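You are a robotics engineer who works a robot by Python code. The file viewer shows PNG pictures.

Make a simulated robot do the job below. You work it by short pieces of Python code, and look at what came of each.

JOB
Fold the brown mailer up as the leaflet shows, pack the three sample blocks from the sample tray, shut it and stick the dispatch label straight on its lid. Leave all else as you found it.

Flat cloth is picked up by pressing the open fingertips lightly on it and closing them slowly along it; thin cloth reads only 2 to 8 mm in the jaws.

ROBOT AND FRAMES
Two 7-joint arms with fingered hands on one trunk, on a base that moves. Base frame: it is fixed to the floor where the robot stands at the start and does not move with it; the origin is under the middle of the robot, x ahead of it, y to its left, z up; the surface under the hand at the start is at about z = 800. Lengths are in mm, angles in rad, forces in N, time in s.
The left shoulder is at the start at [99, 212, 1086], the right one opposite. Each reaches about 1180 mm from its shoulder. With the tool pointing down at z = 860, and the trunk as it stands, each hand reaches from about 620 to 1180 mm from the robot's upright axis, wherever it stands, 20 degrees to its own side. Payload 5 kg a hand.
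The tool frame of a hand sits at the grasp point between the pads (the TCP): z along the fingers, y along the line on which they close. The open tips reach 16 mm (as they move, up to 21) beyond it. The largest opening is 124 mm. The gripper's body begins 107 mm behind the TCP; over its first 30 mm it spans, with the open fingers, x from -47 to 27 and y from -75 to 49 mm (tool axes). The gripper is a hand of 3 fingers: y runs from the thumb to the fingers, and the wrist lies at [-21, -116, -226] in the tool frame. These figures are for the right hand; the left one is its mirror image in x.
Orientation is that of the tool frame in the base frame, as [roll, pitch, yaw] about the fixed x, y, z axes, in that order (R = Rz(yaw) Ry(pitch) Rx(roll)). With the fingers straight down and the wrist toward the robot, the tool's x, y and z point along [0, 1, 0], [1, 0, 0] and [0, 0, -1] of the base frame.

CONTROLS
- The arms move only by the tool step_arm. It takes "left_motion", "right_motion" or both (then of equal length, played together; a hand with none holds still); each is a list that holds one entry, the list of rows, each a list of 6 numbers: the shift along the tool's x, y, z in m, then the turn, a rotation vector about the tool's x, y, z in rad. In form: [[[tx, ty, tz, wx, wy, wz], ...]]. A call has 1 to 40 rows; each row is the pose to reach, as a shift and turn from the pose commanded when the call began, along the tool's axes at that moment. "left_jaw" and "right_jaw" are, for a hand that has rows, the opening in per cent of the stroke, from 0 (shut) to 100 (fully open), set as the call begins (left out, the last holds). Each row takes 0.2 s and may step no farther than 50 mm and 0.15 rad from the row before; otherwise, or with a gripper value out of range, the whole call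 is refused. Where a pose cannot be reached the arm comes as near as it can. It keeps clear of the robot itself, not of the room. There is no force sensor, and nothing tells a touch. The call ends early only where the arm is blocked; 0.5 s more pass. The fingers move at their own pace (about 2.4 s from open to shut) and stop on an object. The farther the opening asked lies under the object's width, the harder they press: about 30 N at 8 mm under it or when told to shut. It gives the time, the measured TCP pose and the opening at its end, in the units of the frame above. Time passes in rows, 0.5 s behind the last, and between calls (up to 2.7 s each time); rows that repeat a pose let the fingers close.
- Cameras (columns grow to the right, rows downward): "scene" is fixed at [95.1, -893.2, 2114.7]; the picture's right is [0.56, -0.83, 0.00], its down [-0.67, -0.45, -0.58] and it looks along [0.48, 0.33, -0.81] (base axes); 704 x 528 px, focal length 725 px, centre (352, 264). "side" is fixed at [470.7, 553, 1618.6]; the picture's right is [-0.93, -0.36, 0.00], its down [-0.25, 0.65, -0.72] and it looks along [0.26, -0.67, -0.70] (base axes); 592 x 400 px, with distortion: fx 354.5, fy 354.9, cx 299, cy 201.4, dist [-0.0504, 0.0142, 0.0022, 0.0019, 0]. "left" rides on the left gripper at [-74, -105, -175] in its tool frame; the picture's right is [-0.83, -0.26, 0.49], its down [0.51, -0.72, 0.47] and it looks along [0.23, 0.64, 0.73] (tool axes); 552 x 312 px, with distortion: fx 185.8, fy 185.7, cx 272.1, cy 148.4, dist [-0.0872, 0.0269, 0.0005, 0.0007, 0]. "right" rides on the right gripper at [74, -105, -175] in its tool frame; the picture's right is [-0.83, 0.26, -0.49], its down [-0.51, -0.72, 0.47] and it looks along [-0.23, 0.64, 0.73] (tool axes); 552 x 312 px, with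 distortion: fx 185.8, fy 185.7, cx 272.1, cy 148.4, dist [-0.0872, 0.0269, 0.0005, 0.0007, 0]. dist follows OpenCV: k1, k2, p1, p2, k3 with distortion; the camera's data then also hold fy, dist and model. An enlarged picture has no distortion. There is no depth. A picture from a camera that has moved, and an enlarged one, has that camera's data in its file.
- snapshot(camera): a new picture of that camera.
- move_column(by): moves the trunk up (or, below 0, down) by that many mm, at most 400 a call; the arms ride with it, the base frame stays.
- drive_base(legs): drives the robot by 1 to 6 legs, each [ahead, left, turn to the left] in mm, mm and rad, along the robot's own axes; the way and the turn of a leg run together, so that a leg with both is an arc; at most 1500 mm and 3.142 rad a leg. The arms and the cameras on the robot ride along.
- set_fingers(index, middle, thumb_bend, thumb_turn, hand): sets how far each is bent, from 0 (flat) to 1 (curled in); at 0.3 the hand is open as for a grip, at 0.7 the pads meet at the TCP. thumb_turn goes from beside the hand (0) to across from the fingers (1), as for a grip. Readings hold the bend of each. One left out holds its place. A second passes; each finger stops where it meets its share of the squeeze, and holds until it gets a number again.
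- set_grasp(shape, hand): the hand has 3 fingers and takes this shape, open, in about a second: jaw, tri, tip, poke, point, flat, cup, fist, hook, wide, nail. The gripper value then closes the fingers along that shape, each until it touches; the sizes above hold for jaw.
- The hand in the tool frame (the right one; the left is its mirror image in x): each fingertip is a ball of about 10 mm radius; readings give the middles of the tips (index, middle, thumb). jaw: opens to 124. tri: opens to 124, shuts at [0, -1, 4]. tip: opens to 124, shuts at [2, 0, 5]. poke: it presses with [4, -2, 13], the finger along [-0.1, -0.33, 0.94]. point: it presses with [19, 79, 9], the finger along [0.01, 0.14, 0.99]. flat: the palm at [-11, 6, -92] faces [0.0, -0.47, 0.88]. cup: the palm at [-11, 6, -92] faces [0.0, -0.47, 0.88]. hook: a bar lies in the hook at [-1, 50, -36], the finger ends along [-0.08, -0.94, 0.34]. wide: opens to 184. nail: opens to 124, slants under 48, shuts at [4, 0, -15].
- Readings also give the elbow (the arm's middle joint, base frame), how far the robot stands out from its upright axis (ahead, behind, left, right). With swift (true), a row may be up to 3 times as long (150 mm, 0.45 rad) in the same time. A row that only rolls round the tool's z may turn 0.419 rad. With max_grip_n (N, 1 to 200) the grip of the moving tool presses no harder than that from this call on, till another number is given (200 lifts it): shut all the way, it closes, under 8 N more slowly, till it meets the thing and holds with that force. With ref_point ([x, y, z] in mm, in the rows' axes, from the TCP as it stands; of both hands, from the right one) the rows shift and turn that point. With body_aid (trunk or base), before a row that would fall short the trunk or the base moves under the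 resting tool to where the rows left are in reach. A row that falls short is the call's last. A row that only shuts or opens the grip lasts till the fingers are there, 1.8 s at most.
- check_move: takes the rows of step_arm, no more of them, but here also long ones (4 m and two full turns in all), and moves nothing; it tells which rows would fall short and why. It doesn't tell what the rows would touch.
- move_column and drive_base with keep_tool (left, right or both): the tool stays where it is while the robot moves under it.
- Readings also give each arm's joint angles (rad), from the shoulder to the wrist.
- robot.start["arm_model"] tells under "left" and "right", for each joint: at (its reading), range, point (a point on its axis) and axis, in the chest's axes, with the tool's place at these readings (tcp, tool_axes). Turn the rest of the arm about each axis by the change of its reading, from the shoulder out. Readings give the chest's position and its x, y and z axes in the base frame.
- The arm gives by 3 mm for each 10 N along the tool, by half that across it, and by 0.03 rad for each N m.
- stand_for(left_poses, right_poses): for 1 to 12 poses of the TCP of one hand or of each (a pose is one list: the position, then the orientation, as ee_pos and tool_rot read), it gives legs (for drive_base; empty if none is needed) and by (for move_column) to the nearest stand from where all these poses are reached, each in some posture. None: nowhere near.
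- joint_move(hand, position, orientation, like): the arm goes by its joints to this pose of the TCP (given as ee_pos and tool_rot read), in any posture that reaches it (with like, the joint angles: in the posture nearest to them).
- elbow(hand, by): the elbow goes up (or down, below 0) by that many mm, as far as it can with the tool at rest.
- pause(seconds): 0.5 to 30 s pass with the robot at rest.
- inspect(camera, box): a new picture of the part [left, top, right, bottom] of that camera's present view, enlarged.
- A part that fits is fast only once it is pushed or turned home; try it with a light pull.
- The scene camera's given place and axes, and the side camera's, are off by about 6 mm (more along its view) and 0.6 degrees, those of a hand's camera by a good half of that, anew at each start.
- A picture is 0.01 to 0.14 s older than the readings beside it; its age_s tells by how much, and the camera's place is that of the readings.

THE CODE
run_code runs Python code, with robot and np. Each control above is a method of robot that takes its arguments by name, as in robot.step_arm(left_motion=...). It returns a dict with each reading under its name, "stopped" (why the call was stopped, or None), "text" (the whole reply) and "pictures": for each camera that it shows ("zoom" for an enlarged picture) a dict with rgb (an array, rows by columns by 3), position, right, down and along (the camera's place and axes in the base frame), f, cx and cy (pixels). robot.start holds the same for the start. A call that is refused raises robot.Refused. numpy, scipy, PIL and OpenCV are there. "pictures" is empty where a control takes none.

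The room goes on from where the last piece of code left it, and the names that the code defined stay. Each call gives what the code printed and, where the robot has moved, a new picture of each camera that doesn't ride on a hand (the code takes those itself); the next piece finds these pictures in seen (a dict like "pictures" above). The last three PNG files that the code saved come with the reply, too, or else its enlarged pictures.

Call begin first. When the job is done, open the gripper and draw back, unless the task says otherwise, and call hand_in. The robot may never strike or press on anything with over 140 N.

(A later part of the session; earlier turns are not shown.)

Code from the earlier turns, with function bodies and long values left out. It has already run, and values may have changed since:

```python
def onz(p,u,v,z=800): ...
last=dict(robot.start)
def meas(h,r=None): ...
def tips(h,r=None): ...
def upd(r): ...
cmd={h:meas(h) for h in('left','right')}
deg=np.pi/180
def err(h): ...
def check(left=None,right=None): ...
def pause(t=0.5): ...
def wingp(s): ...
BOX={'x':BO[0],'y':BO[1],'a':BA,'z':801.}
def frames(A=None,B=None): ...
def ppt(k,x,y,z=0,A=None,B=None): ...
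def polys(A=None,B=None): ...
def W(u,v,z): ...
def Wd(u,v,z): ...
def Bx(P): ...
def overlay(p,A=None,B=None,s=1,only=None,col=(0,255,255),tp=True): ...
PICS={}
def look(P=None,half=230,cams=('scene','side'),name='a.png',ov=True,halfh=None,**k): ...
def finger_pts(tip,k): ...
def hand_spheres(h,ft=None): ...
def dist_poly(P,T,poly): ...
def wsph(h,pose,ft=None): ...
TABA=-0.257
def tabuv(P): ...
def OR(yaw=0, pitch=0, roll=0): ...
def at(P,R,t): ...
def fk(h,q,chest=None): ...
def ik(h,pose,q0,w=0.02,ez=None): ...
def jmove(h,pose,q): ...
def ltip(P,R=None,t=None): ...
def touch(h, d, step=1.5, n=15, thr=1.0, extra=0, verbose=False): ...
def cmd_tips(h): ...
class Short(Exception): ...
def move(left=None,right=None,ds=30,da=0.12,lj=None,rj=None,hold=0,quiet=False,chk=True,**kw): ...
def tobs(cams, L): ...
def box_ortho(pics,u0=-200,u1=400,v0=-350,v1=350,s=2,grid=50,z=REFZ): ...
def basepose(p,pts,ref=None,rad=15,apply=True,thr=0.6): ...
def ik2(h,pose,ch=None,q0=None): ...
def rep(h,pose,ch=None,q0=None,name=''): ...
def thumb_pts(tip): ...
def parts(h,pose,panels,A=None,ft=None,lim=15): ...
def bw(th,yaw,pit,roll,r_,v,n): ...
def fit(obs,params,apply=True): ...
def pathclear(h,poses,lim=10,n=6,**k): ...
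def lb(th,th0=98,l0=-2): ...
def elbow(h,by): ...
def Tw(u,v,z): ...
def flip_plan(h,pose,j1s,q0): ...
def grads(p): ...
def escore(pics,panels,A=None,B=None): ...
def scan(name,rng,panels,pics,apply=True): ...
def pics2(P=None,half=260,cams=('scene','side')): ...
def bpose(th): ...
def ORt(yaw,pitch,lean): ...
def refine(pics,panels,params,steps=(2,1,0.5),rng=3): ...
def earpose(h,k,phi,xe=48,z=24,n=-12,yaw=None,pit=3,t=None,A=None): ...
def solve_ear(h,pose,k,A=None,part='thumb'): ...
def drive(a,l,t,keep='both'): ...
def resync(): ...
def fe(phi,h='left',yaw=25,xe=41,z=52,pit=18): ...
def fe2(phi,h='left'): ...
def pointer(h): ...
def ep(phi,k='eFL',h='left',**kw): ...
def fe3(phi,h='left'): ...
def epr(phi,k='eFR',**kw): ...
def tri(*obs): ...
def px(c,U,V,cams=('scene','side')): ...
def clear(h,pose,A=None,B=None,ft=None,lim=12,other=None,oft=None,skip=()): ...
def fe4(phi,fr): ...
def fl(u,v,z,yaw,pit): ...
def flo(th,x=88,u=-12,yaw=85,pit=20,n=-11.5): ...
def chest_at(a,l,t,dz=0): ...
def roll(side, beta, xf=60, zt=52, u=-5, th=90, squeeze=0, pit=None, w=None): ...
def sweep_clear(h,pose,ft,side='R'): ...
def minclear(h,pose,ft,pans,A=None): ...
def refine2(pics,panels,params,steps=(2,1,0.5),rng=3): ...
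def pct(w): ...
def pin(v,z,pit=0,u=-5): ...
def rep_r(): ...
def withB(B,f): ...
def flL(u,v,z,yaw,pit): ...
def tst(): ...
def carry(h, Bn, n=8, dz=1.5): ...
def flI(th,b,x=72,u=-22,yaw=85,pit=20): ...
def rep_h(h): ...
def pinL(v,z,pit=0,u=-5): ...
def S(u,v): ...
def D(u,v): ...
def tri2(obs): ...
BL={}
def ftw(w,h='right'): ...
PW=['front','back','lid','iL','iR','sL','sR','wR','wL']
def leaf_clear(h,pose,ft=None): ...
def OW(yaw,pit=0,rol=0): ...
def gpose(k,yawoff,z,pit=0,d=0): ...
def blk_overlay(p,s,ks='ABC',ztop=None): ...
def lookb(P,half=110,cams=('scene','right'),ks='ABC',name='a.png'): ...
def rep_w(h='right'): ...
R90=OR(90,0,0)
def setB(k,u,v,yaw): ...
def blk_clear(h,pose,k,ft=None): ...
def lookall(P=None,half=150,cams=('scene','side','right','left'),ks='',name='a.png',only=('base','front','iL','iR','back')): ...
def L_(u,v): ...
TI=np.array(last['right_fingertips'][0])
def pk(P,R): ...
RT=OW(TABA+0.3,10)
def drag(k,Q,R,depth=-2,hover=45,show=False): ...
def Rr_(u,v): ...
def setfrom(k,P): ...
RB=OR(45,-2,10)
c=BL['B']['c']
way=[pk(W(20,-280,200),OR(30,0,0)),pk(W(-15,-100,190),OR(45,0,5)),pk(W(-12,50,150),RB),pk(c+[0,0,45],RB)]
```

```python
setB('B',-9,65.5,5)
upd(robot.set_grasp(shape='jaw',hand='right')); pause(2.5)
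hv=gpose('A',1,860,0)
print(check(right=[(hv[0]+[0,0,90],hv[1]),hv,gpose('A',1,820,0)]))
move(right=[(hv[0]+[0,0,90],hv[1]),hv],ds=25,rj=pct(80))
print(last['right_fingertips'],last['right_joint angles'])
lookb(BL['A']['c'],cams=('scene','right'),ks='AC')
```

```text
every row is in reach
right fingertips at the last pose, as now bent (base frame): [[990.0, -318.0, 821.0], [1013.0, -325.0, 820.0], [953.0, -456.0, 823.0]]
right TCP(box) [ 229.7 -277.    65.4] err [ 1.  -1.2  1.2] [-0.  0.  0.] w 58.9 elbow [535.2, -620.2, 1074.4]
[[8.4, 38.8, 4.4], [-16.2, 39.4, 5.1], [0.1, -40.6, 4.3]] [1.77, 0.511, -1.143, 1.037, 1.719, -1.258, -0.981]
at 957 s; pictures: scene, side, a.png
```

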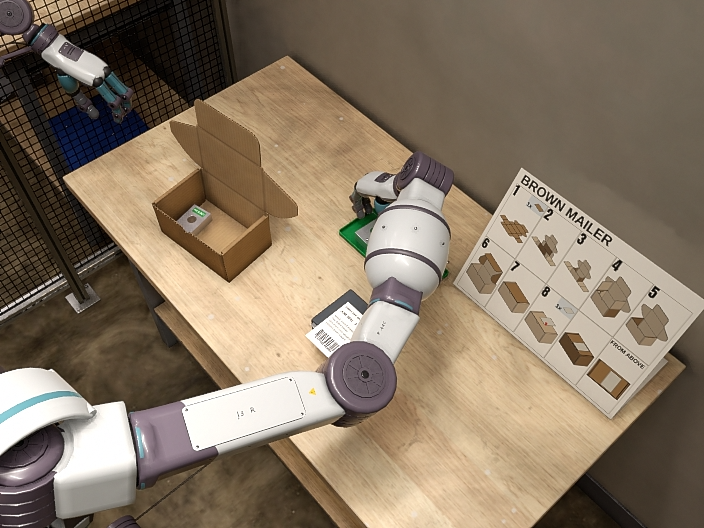

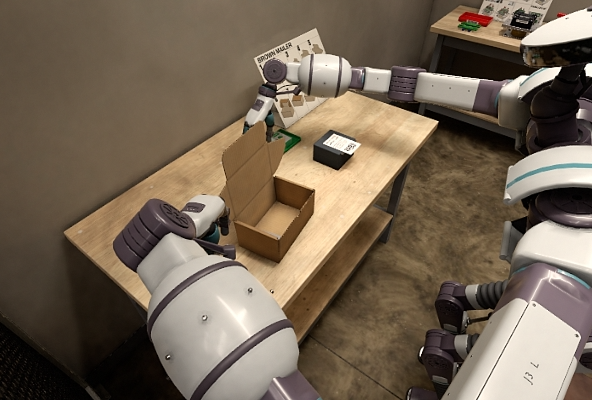

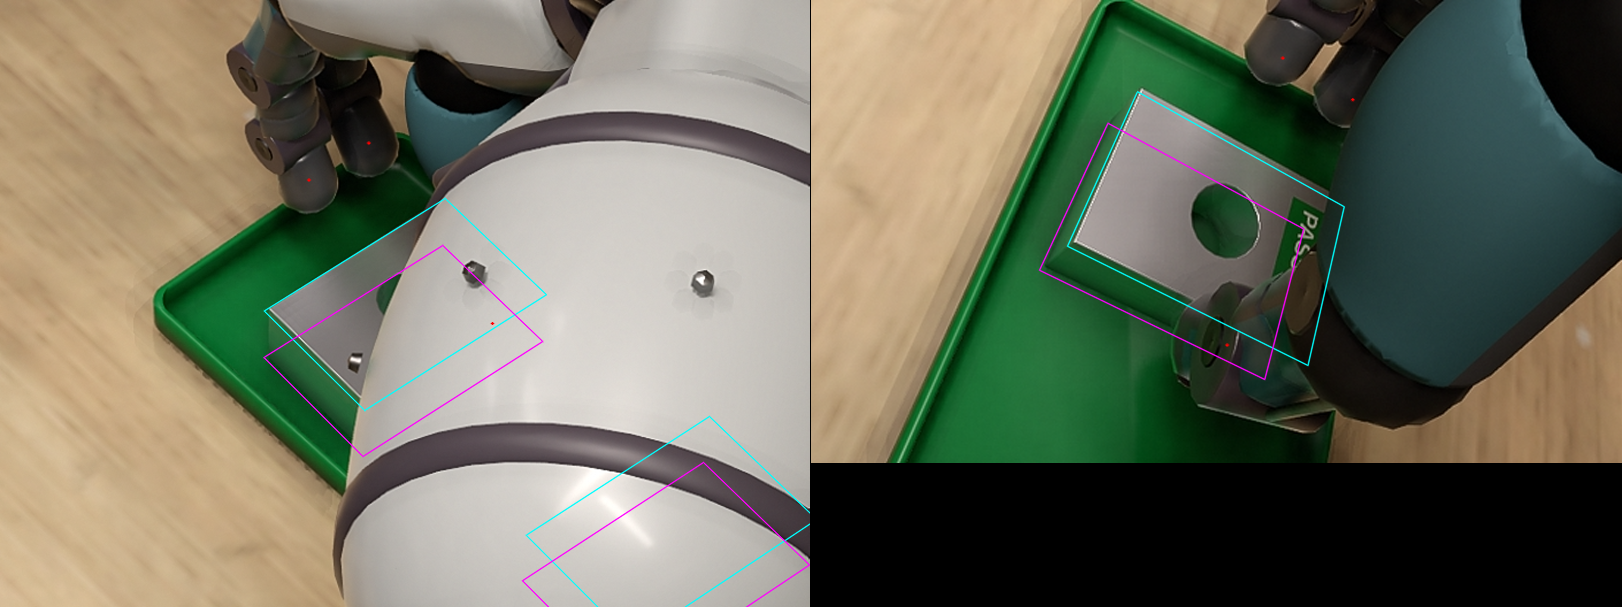

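```python
move(right=gpose('A',1,832,0),ds=10,quiet=True)
move(right=gpose('A',1,820,0),ds=3,hold=1,quiet=True); rep_w()
move(right=cmd['right'],rj=15,hold=5,max_grip_n=25,quiet=True); rep_w()
GZ=meas('right')[0][2]-805.5; print('TCP above block bottom',GZ)
p,R=cmd['right']
move(right=(p+[0,0,40],R),ds=8,quiet=True); rep_w()
assert 36<last['right_grip_width']<50
way=[(p+[0,0,150],R),(W(40,-320,200),OR(80,0,0)),(W(-25,-170,190),OR(88,0,0)),(W(-13,-19,160),R90)]
pathclear('right',way+[(W(-13,-19,40),R90)],lim=8); print(blk_clear('right',(W(-13,-19,22),R90),'B',ftw(77)))
move(right=way,ds=22,da=0.09); rep_w()
move(right=(W(-13,-19,42),R90),ds=12,quiet=True); rep_h('right')
move(right=(W(-13,-19,2.5+GZ-0.5),R90),ds=3,hold=1,quiet=True); rep_h('right')
setB('A',-11,-19,0)
lookall(W(0,0,30),half=150,cams=('scene','side','right','left'),ks='AB')
```

```text
right tips [[980.1, -348.0, 820.5], [1003.6, -355.2, 819.7], [962.9, -426.0, 820.7]] w 58.9 err [-0.5  0.1  0.7] [0.51, 0.51, 0.51, 1.0]
right tips [[976.9, -356.1, 820.0], [1002.3, -362.9, 819.2], [965.5, -419.7, 821.1]] w 41.8 err [0.5 0.4 0.2] [0.56, 0.56, 0.57, 1.0]
TCP above block bottom 18.899999999999977
right tips [[975.8, -356.6, 859.5], [999.6, -364.0, 858.8], [964.9, -419.1, 861.5]] w 41.8 err [-0.6 -0.1 -0.2] [0.56, 0.56, 0.57, 1.0]
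right path: ['0.0.2  TRAY:middle3:22']
(np.float64(3.4), np.str_('middle2'))
right TCP(box) [-12.9 -20.4 162.2] err [-0.1 -1.4  2.2] [ 0. -0.  0.] w 40.9 elbow [550.9, -593.5, 1087.5]
right tips [[762.4, -74.7, 957.4], [787.0, -76.8, 957.2], [762.3, -139.4, 958.0]] w 40.9 err [-0.1 -1.4  2.2] [0.56, 0.56, 0.57, 1.0]
right tips [[-21.0, 11.0, 38.0], [4.0, 12.0, 38.0], [-13.0, -53.0, 39.0]] w 40.9 err [ 0.2 -0.1  1.1] [0.56, 0.56, 0.57, 1.0]
right tips [[-22.0, 11.0, 19.0], [2.0, 12.0, 19.0], [-13.0, -54.0, 19.0]] w 41.4 err [-0.3 -0.3  2.5] [0.57, 0.56, 0.57, 1.0]
at 974 s; pictures: scene, side, a.png
```

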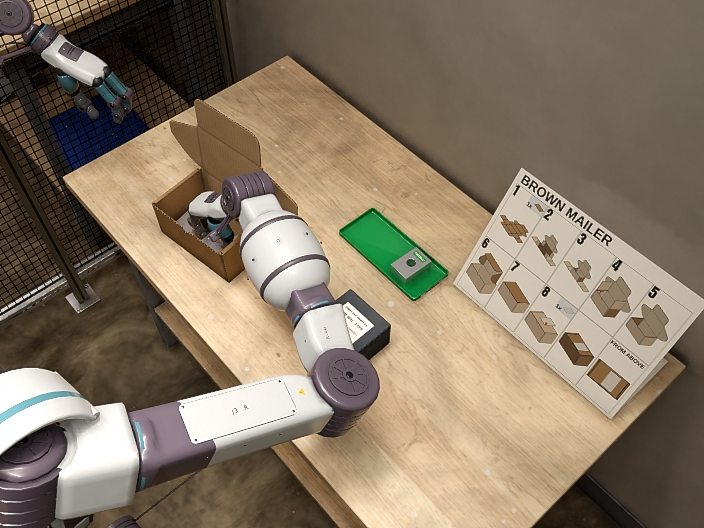

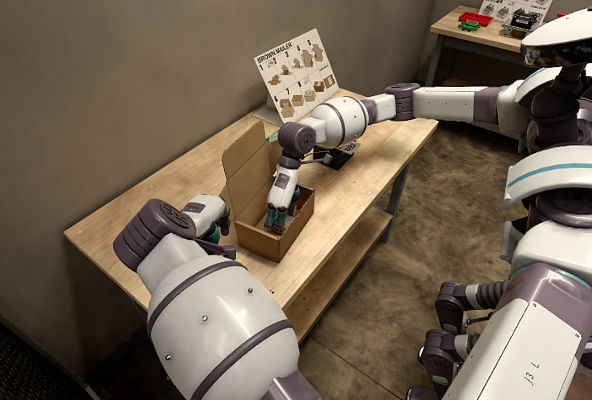

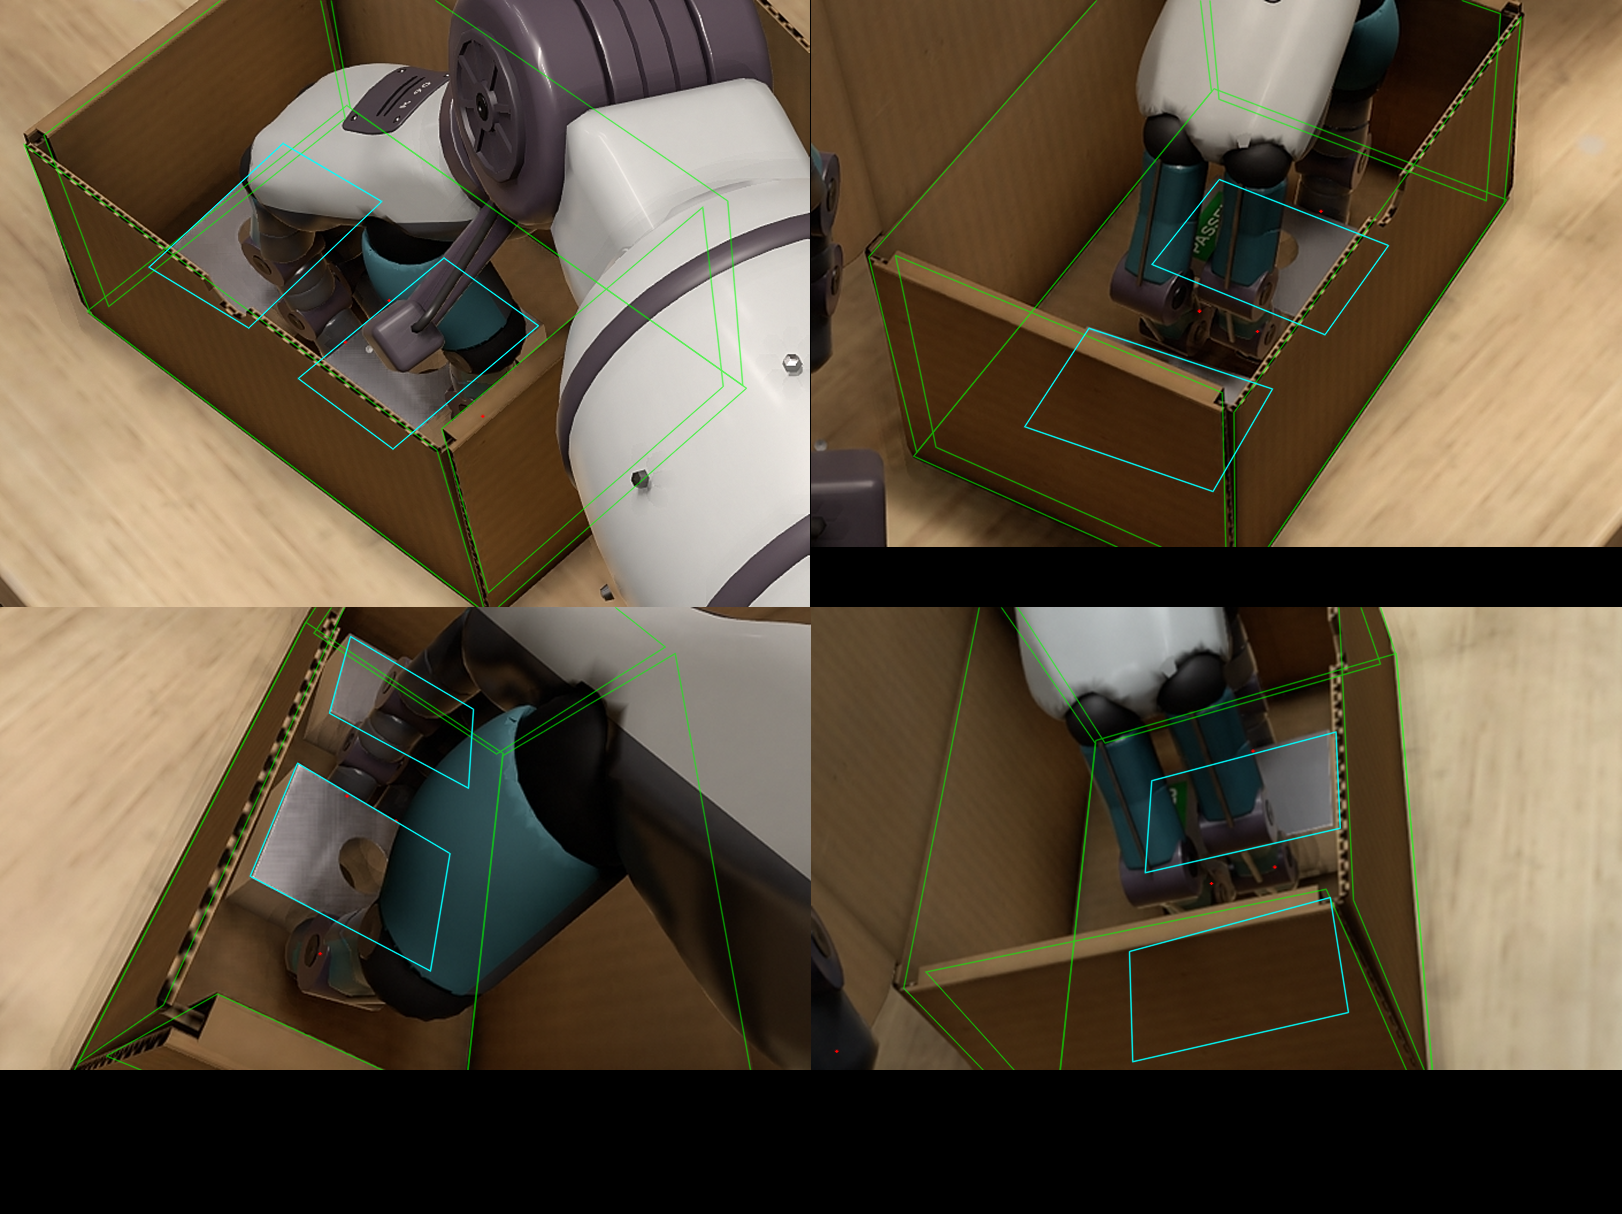

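```python
move(right=(W(-13,-19,23),R90),rj=pct(76),hold=3,quiet=True); rep_h('right')
move(right=[(W(-13,-19,150),R90),(W(-60,-150,190),OR(60,0,0))],ds=12,quiet=True)
upd(robot.set_grasp(shape='poke',hand='right')); pause(3); TI=np.array(last['right_fingertips'][0]); print(TI)
lookall(W(0,0,30),half=150,cams=('scene','side','right','left'),ks='AB')
```

```text
right tips [[-22.0, 18.0, 19.0], [3.0, 19.0, 19.0], [-13.0, -59.0, 20.0]] w 56.5 err [-0.1 -0.7  0.9] [0.52, 0.51, 0.53, 1.0]
[ 5.1 -0.3  3.8]
at 985 s; pictures: scene, side, a.png
```

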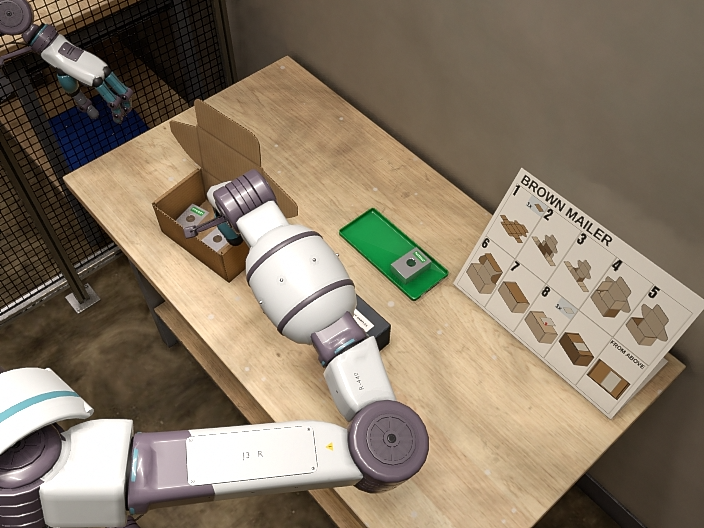

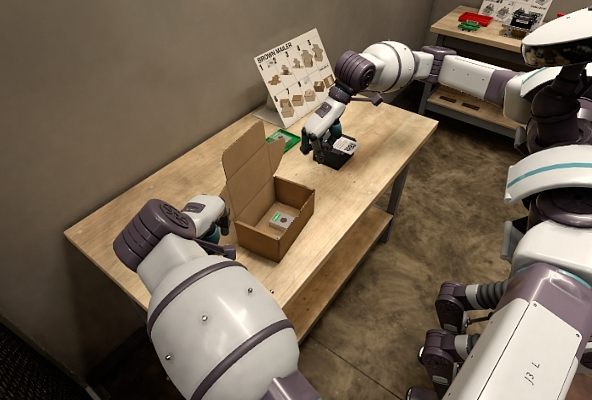

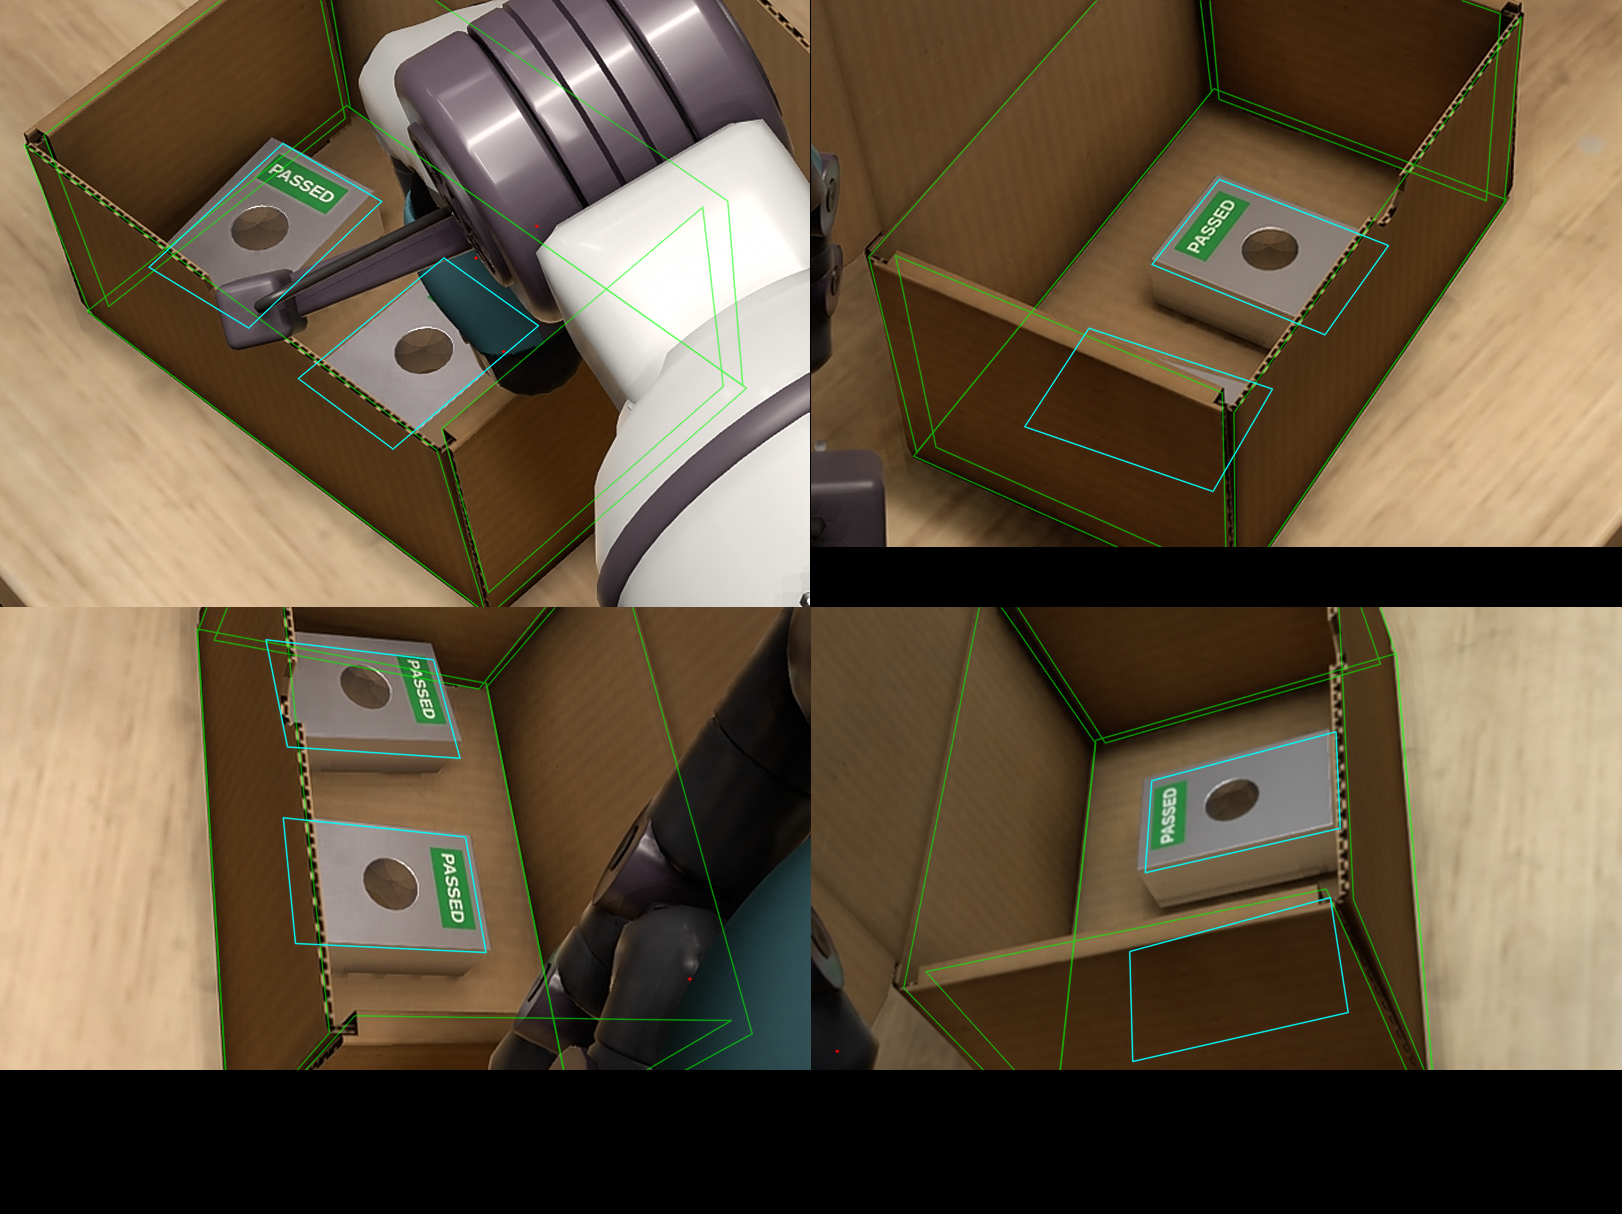

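```python
def bore(k,cam,uv,f): 
    P=onz(PICS[cam],*f(*uv),826.5); print(k,cam,Bx(P).round(1)); return P
def Rb_(u,v): return ((u+.5)/1.47-.5,(v-607+.5)/1.47-.5)
BL['B']['c']=(bore('B','scene',(260,228),S)+bore('B','right',(366,687),Rb_))/2
BL['A']['c']=(bore('A','scene',(424,350),S)+bore('A','side',(1270,248),D)+bore('A','right',(391,884),Rb_))/3
res=[]
for yaw in (15,30,40,50):
    for pit in (-12,-6,0):
        for ro in (6,12,20):
            res.append((round(min(minclear('right',pk(W(-8,v,28),OR(yaw,pit,ro)),None,PW+['tuck']) for v in (62,76)),1),yaw,pit,ro))
print(sorted(res)[::-1][:4]); _,y_,p_,r_=max(res); RB=OR(y_,p_,r_)
c=BL['B']['c']; cb=Bx(c)
way=[pk(W(-12,40,160),RB),pk(c+[0,0,45],RB)]
pathclear('right',way,lim=5)
move(right=way,ds=22)
move(right=pk(c+[0,0,14],RB),ds=10,quiet=True)
for v in (cb[1],76,61.5,64):
    move(right=pk(W(cb[0],v,28),RB),ds=3,hold=1,quiet=True); print(Bx(tips('right')[0]).round(1),err('right')[0].round(1))
move(right=pk(W(cb[0],62,75),RB),ds=8,quiet=True); setB('B',cb[0],64,0)
RA=OR(60,-4,3); print(clear('right',pk(BL['A']['c']+[0,0,2],RA)),'|',clear('right',pk(W(-8,14,28),RA)))
move(right=pk(BL['A']['c']+[0,0,48],RA),ds=12,quiet=True)
drag('A',W(cb[0],12,0),RA)
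move(right=[pk(W(-12,0,160),RA),pk(W(-40,-170,200),OR(70,0,0)),pk(W(40,-330,200),OR(75,0,0))],ds=25)
lookall(W(0,0,30),half=150,cams=('scene','side','left'),ks='AB')
```

```text
B scene [-8.4 69.2 26.5]
B right [-7.7 72.2 26.5]
A scene [ -9.2 -20.   26.5]
A side [ -9.2 -21.9  26.5]
A right [ -9.  -18.   26.5]
[(np.float64(6.2), 40, 0, 12), (np.float64(3.6), 30, 0, 20), (np.float64(3.2), 30, -6, 12), (np.float64(1.3), 40, 0, 20)]
right path: clear
right TCP(box) [-4.6 64.7 75.3] err [-0.7 -1.7  1.1] [ 0.  0. -0.] w 0.0 elbow [554.8, -547.5, 1027.9]
[-8.4 69.9 30. ] [-0.5 -0.8  1.9]
[-6.8 73.2 29.4] [-1.2 -2.7  1.7]
[-5.3 61.4 27.6] [ 0.3 -0.4  0.9]
[-6.  64.2 28.2] [-0.4 -0.   1.5]
 | 
in [1.1 0.4 3. ] [-0.5  0.3  1.6]
end [1.  1.5 1.7] [-0.8 -0.1  0.3]
right TCP(box) [  46.4 -332.2  204.8] err [ 1.2 -1.3  1. ] [ 0.  0. -0.] w 0.0 elbow [401.0, -766.7, 1120.7]
at 1009 s; pictures: scene, side, a.png
```

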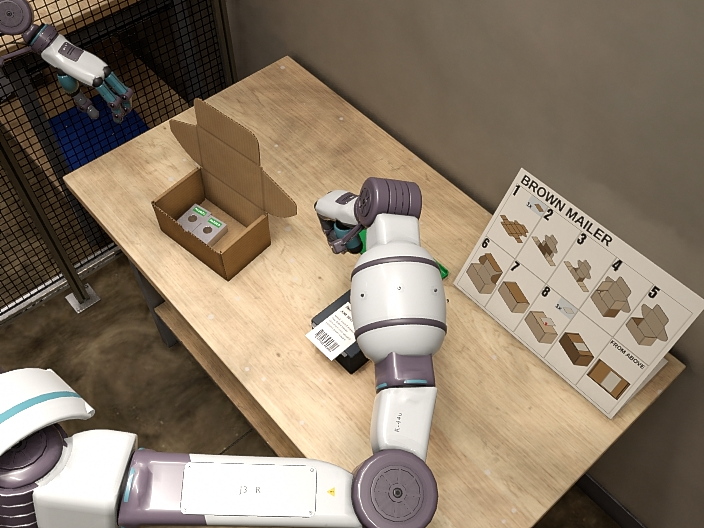

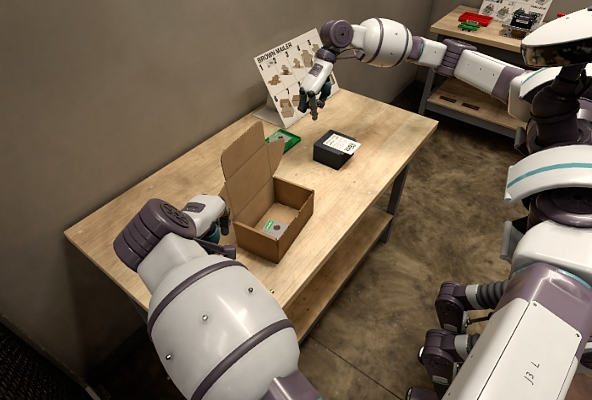

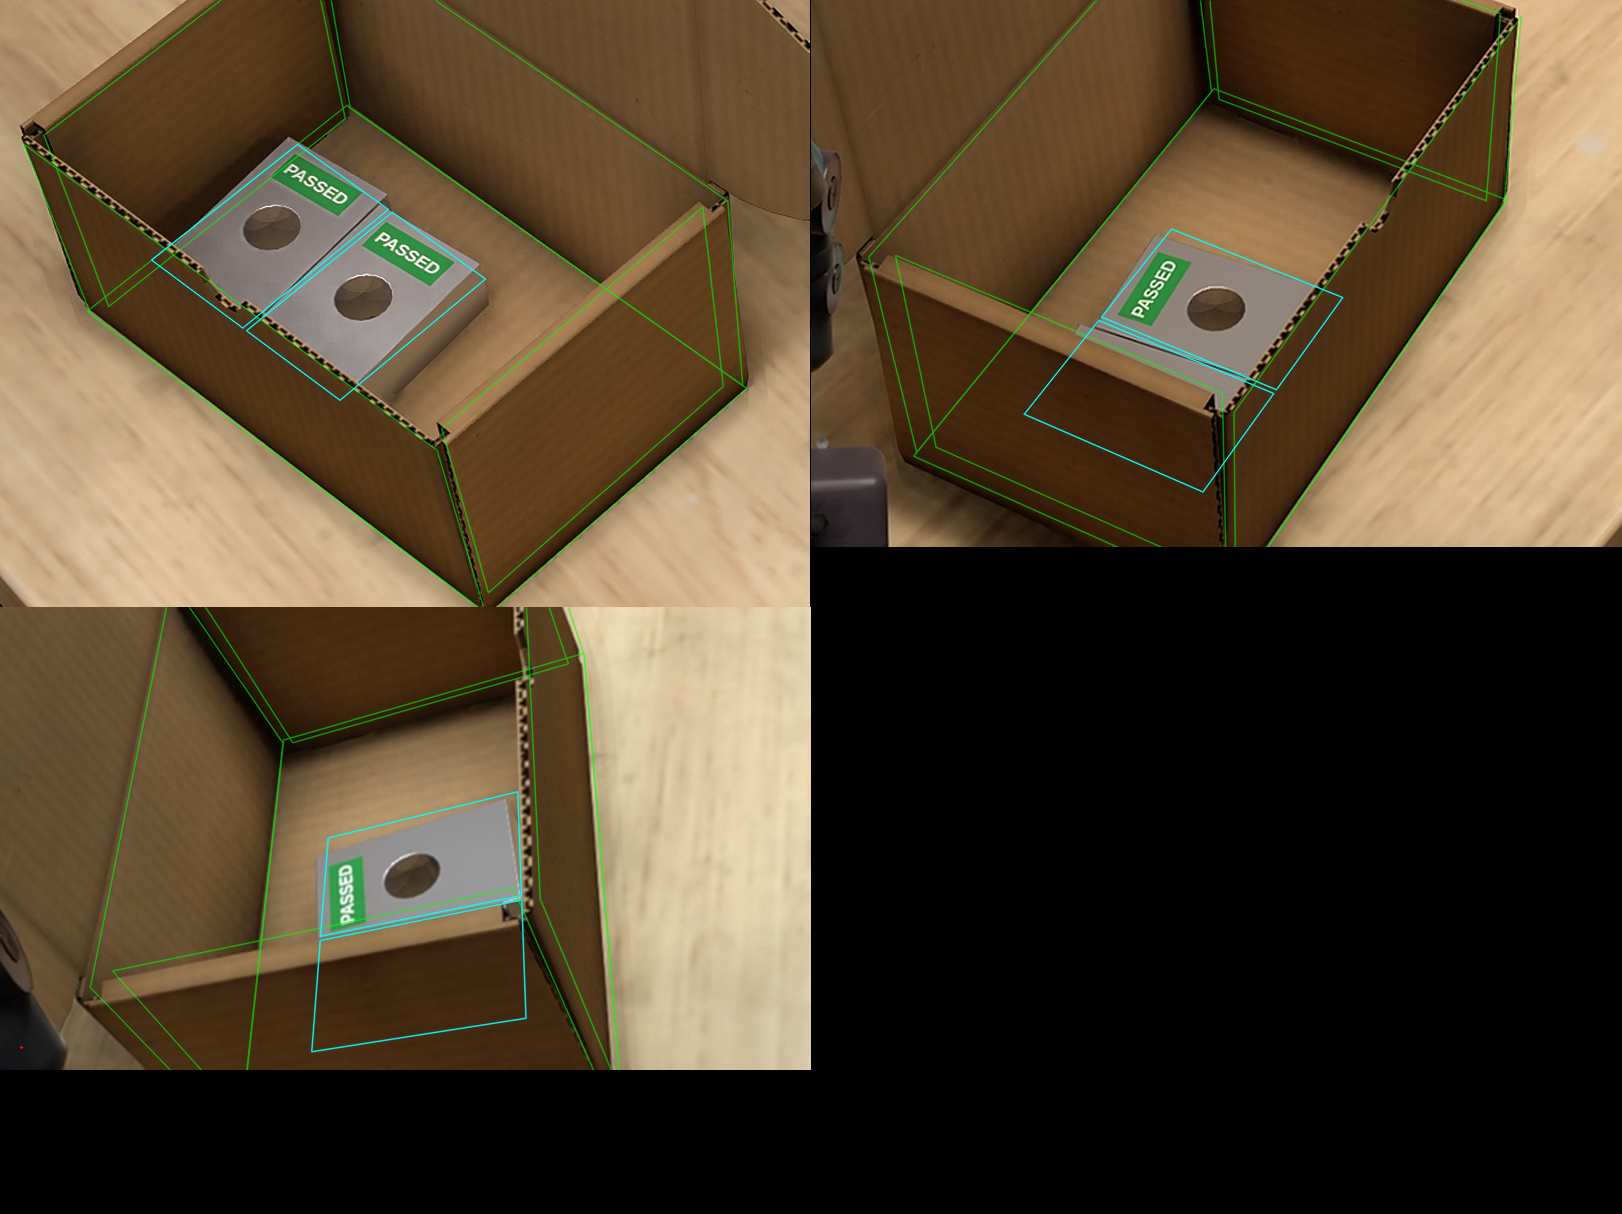

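```python
pics=[PICS[c] for c in ('scene','side','left')]
refine2(pics,['front','oL','iL','back','oR','iR','lid'],['x','y','a','front','back','lid'],steps=(1,0.5))
print('B',[Bx(onz(PICS['scene'],*S(*c),826.5)).round(1) for c in ((288,137),(387,194),(272,227),(187,239))])
print('A',[Bx(onz(PICS['scene'],*S(*c),826.5)).round(1) for c in ((385,206),(479,263),(363,297),(358,383))])
print('foot',[Bx(onz(PICS['scene'],*S(*c),802.5)).round(1) for c in ((343,119),(322,137))])
upd(robot.set_grasp(shape='jaw',hand='right')); pause(2.5)
hv=gpose('C',1,860,-4)
print(check(right=[(hv[0]+[0,0,90],hv[1]),hv,gpose('C',1,820,-4)]),leaf_clear('right',gpose('C',1,820,-4)))
move(right=[(hv[0]+[0,0,90],hv[1]),hv],ds=25,rj=pct(80))
lookb(BL['C']['c'],cams=('scene','right'),ks='C')
```

```text
{'x': 783.345, 'y': -86.727, 'a': -0.124, 'front': 88.5, 'back': 87.0, 'lid': -2.961}
B [array([27. , 94.3, 26.5]), array([32.1, 44.8, 26.5]), array([-7.1, 65.9, 26.5]), array([-31.7,  85.9,  26.5])]
A [array([27.5, 41.1, 26.5]), array([31.3, -5.9, 26.5]), array([-8. , 15.2, 26.5]), array([-36.8, -12.9,  26.5])]
foot [array([ 58.5, 103.1,   2.5]), array([ 46.9, 102.5,   2.5])]
every row is in reach
right fingertips at the last pose, as now bent (base frame): [[962.0, -434.0, 816.0], [984.0, -439.0, 815.0], [924.0, -571.0, 828.0]] (60, np.str_('thumb3'))
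right TCP(box) [ 213.2 -392.3   65. ] err [-0.7 -0.7  0.8] [0. 0. 0.] w 58.9 elbow [496.9, -669.6, 1088.0]
at 1016 s; pictures: scene, side, a.png
```

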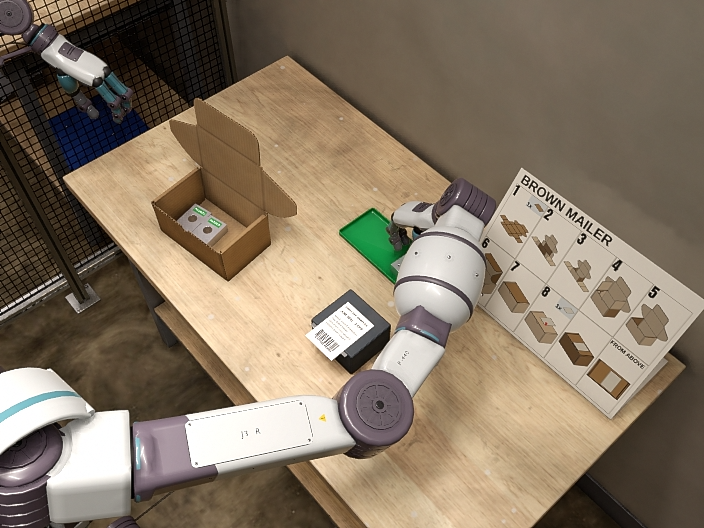

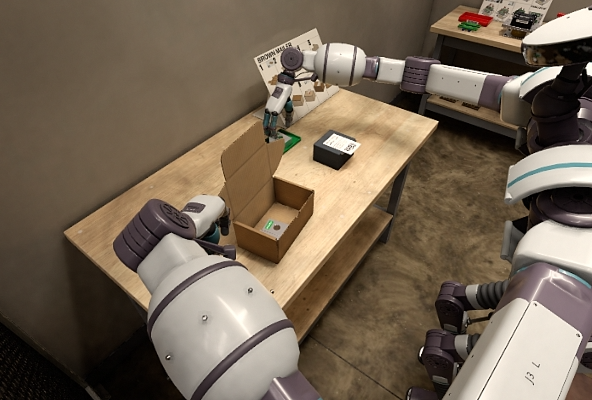

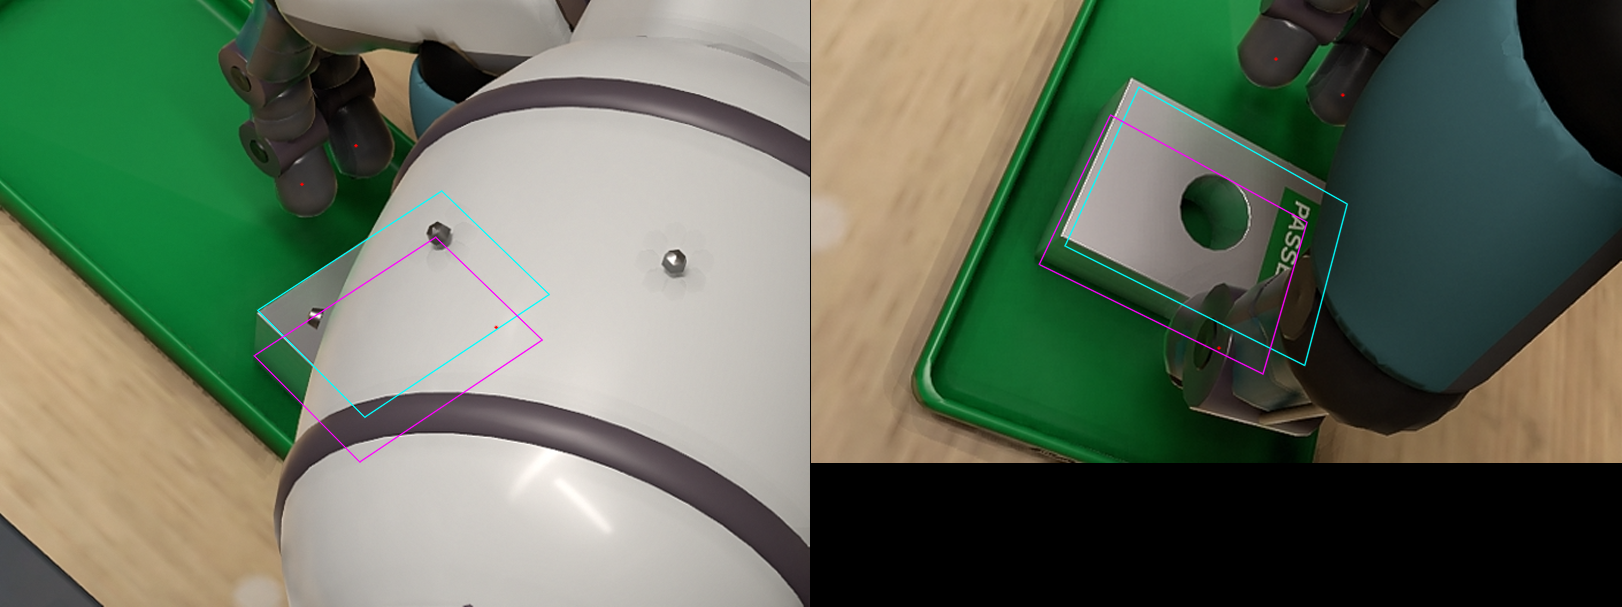

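```python
move(right=gpose('C',1,832,-2),ds=10,quiet=True)
move(right=gpose('C',1,820.5,-2),ds=3,hold=1,quiet=True); rep_w()
move(right=cmd['right'],rj=15,hold=5,max_grip_n=25,quiet=True); rep_w()
GZ=meas('right')[0][2]-805.5; print('TCP above block bottom',GZ)
p,R=cmd['right']
move(right=(p+[0,0,40],R),ds=8,quiet=True); rep_w()
assert 36<last['right_grip_width']<50
move(right=(p+[0,0,140],R),ds=20,quiet=True)
lookall(W(0,0,50),half=170,cams=('scene','side','left'),ks='')
obs=None
def gridfit(pics,panels,dx=6,dy=8,da=0.016):
    best=max((escore(pics,panels,None,{'x':BOX['x']+a,'y':BOX['y']+b,'a':BOX['a']+c}),a,b,c) for a in np.arange(-dx,dx+.1,2) for b in np.arange(-dy,dy+.1,2) for c in (-da,0,da))
    print(best); BOX['x']+=best[1];BOX['y']+=best[2];BOX['a']+=best[3]
    refine2(pics,panels,['x','y','a','front','back','lid'],steps=(1,0.5),rng=2)
gridfit([PICS[c] for c in ('scene','side','left')],['front','oL','oR','lid','wL','wR','tuck'])
look(W(0,0,70),half=190,cams=('scene','side','left'),halfh=190,ov=True)
```

```text
right tips [[952.4, -462.6, 819.6], [974.3, -468.6, 819.2], [934.3, -540.0, 822.9]] w 58.9 err [ 0.4 -0.1  0.6] [0.51, 0.51, 0.51, 1.0]
right tips [[950.7, -470.9, 819.9], [972.5, -476.3, 819.0], [935.9, -533.4, 823.5]] w 43.2 err [ 0.5 -0.1  0.8] [0.56, 0.56, 0.57, 1.0]
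TCP above block bottom 20.0
right tips [[950.4, -472.2, 859.6], [972.1, -477.6, 858.7], [935.7, -534.7, 863.1]] w 43.0 err [ 0.2 -1.4  0.4] [0.56, 0.56, 0.57, 1.0]
(np.float64(47.057100589444715), np.float64(0.0), np.float64(4.0), 0)
{'x': 783.345, 'y': -82.727, 'a': -0.12, 'front': 88.5, 'back': 88.0, 'lid': -2.961}
at 1023 s; pictures: scene, side, a.png
```

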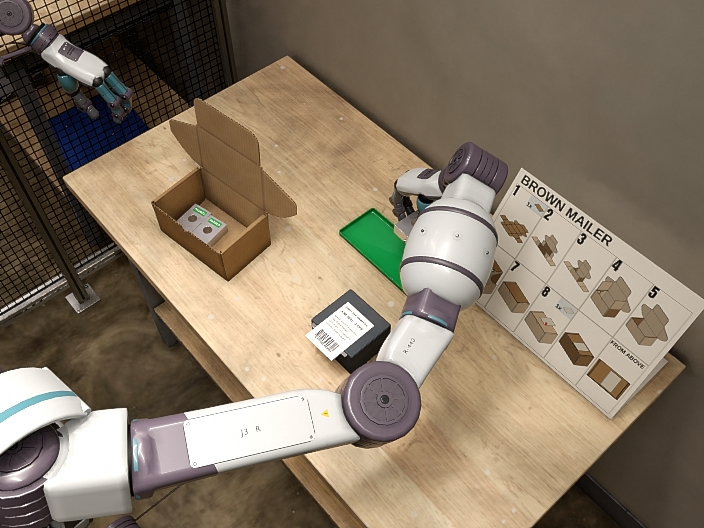

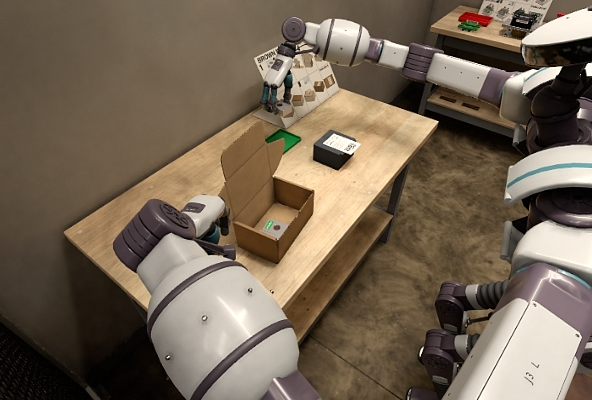

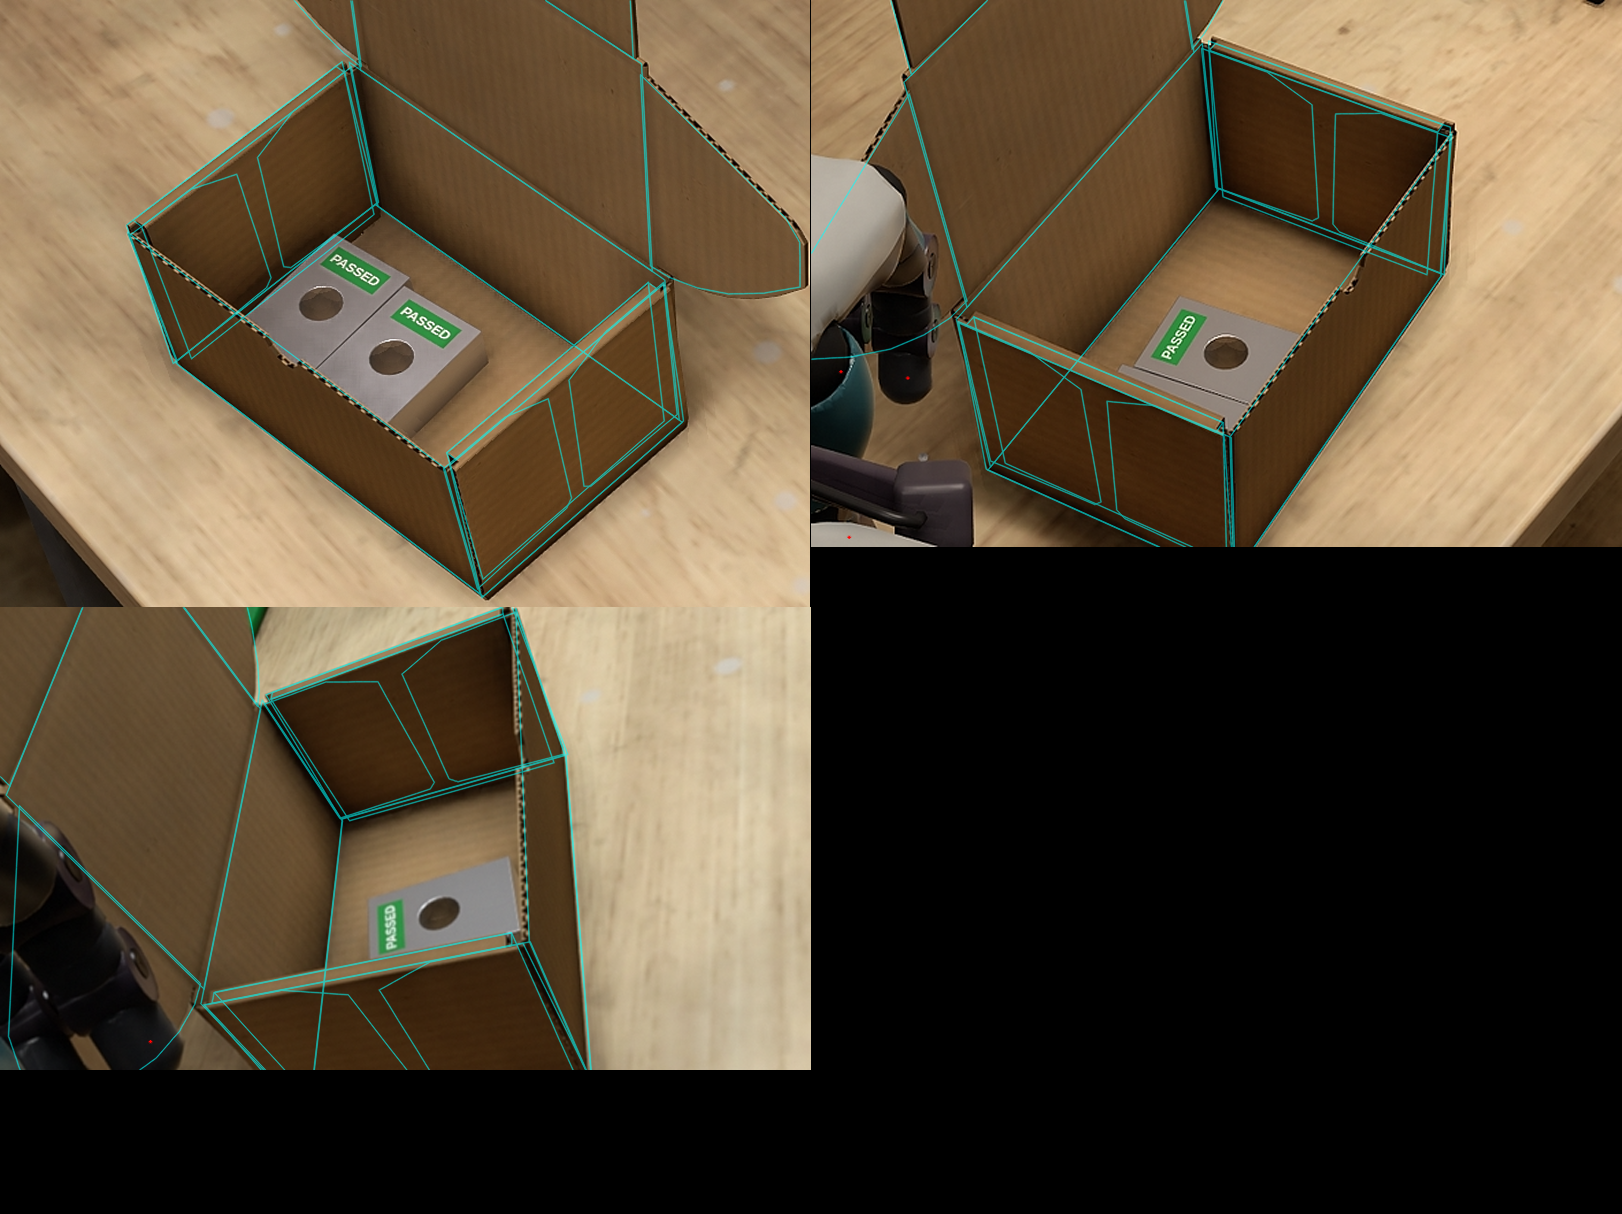

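```python
setB('A',-8,11,5.5); setB('B',-7,61.5,6)
RC=OR(5.5,-2,0)
def cpose(u,v,zb): return at(W(u,v,zb+GZ-4.2),RC,[-1,0,4.2])
best=max((round(minclear('right',cpose(u,-54,2.5),ftw(76),PW),1),u) for u in np.arange(-8,8,.5)); print(best); UC=best[1]
way=[(W(150,-380,190),OR(50,0,0)),(W(20,-270,200),OR(15,0,0)),cpose(UC-8,-120,170),cpose(UC,-54,115)]
pathclear('right',way+[cpose(UC,-54,2.5)],lim=5)
move(right=way,ds=22,da=0.09); rep_w()
p,R=meas('right'); BL['C']=dict(c=p+R@[-1,0,4.2]+[0,0,24-(GZ-4.2)],yaw=BOX['a']+95.5*deg)
lookall(W(0,-50,90),half=130,cams=('scene','side','right','left'),ks='ABC')
```

```text
(np.float64(-1.5), np.float64(0.5))
right path: ['4.0.7 back:middle1:4 lid:middle1:5', '4.0.8 front:thumb1:2 back:middle1:4', '4.1.0 base:middle3:4 front:thumb1:1 back:middle1:3']
right TCP(box) [  0.7 -53.4 136.1] err [ 0.2 -0.4  1.1] [-0. -0.  0.] w 43.2 elbow [562.1, -578.3, 1105.2]
right tips [[808.5, -126.8, 930.2], [809.1, -152.9, 930.2], [744.1, -134.2, 933.9]] w 43.2 err [ 0.2 -0.4  1.1] [0.56, 0.56, 0.57, 1.0]
at 1029 s; pictures: scene, side, a.png
```

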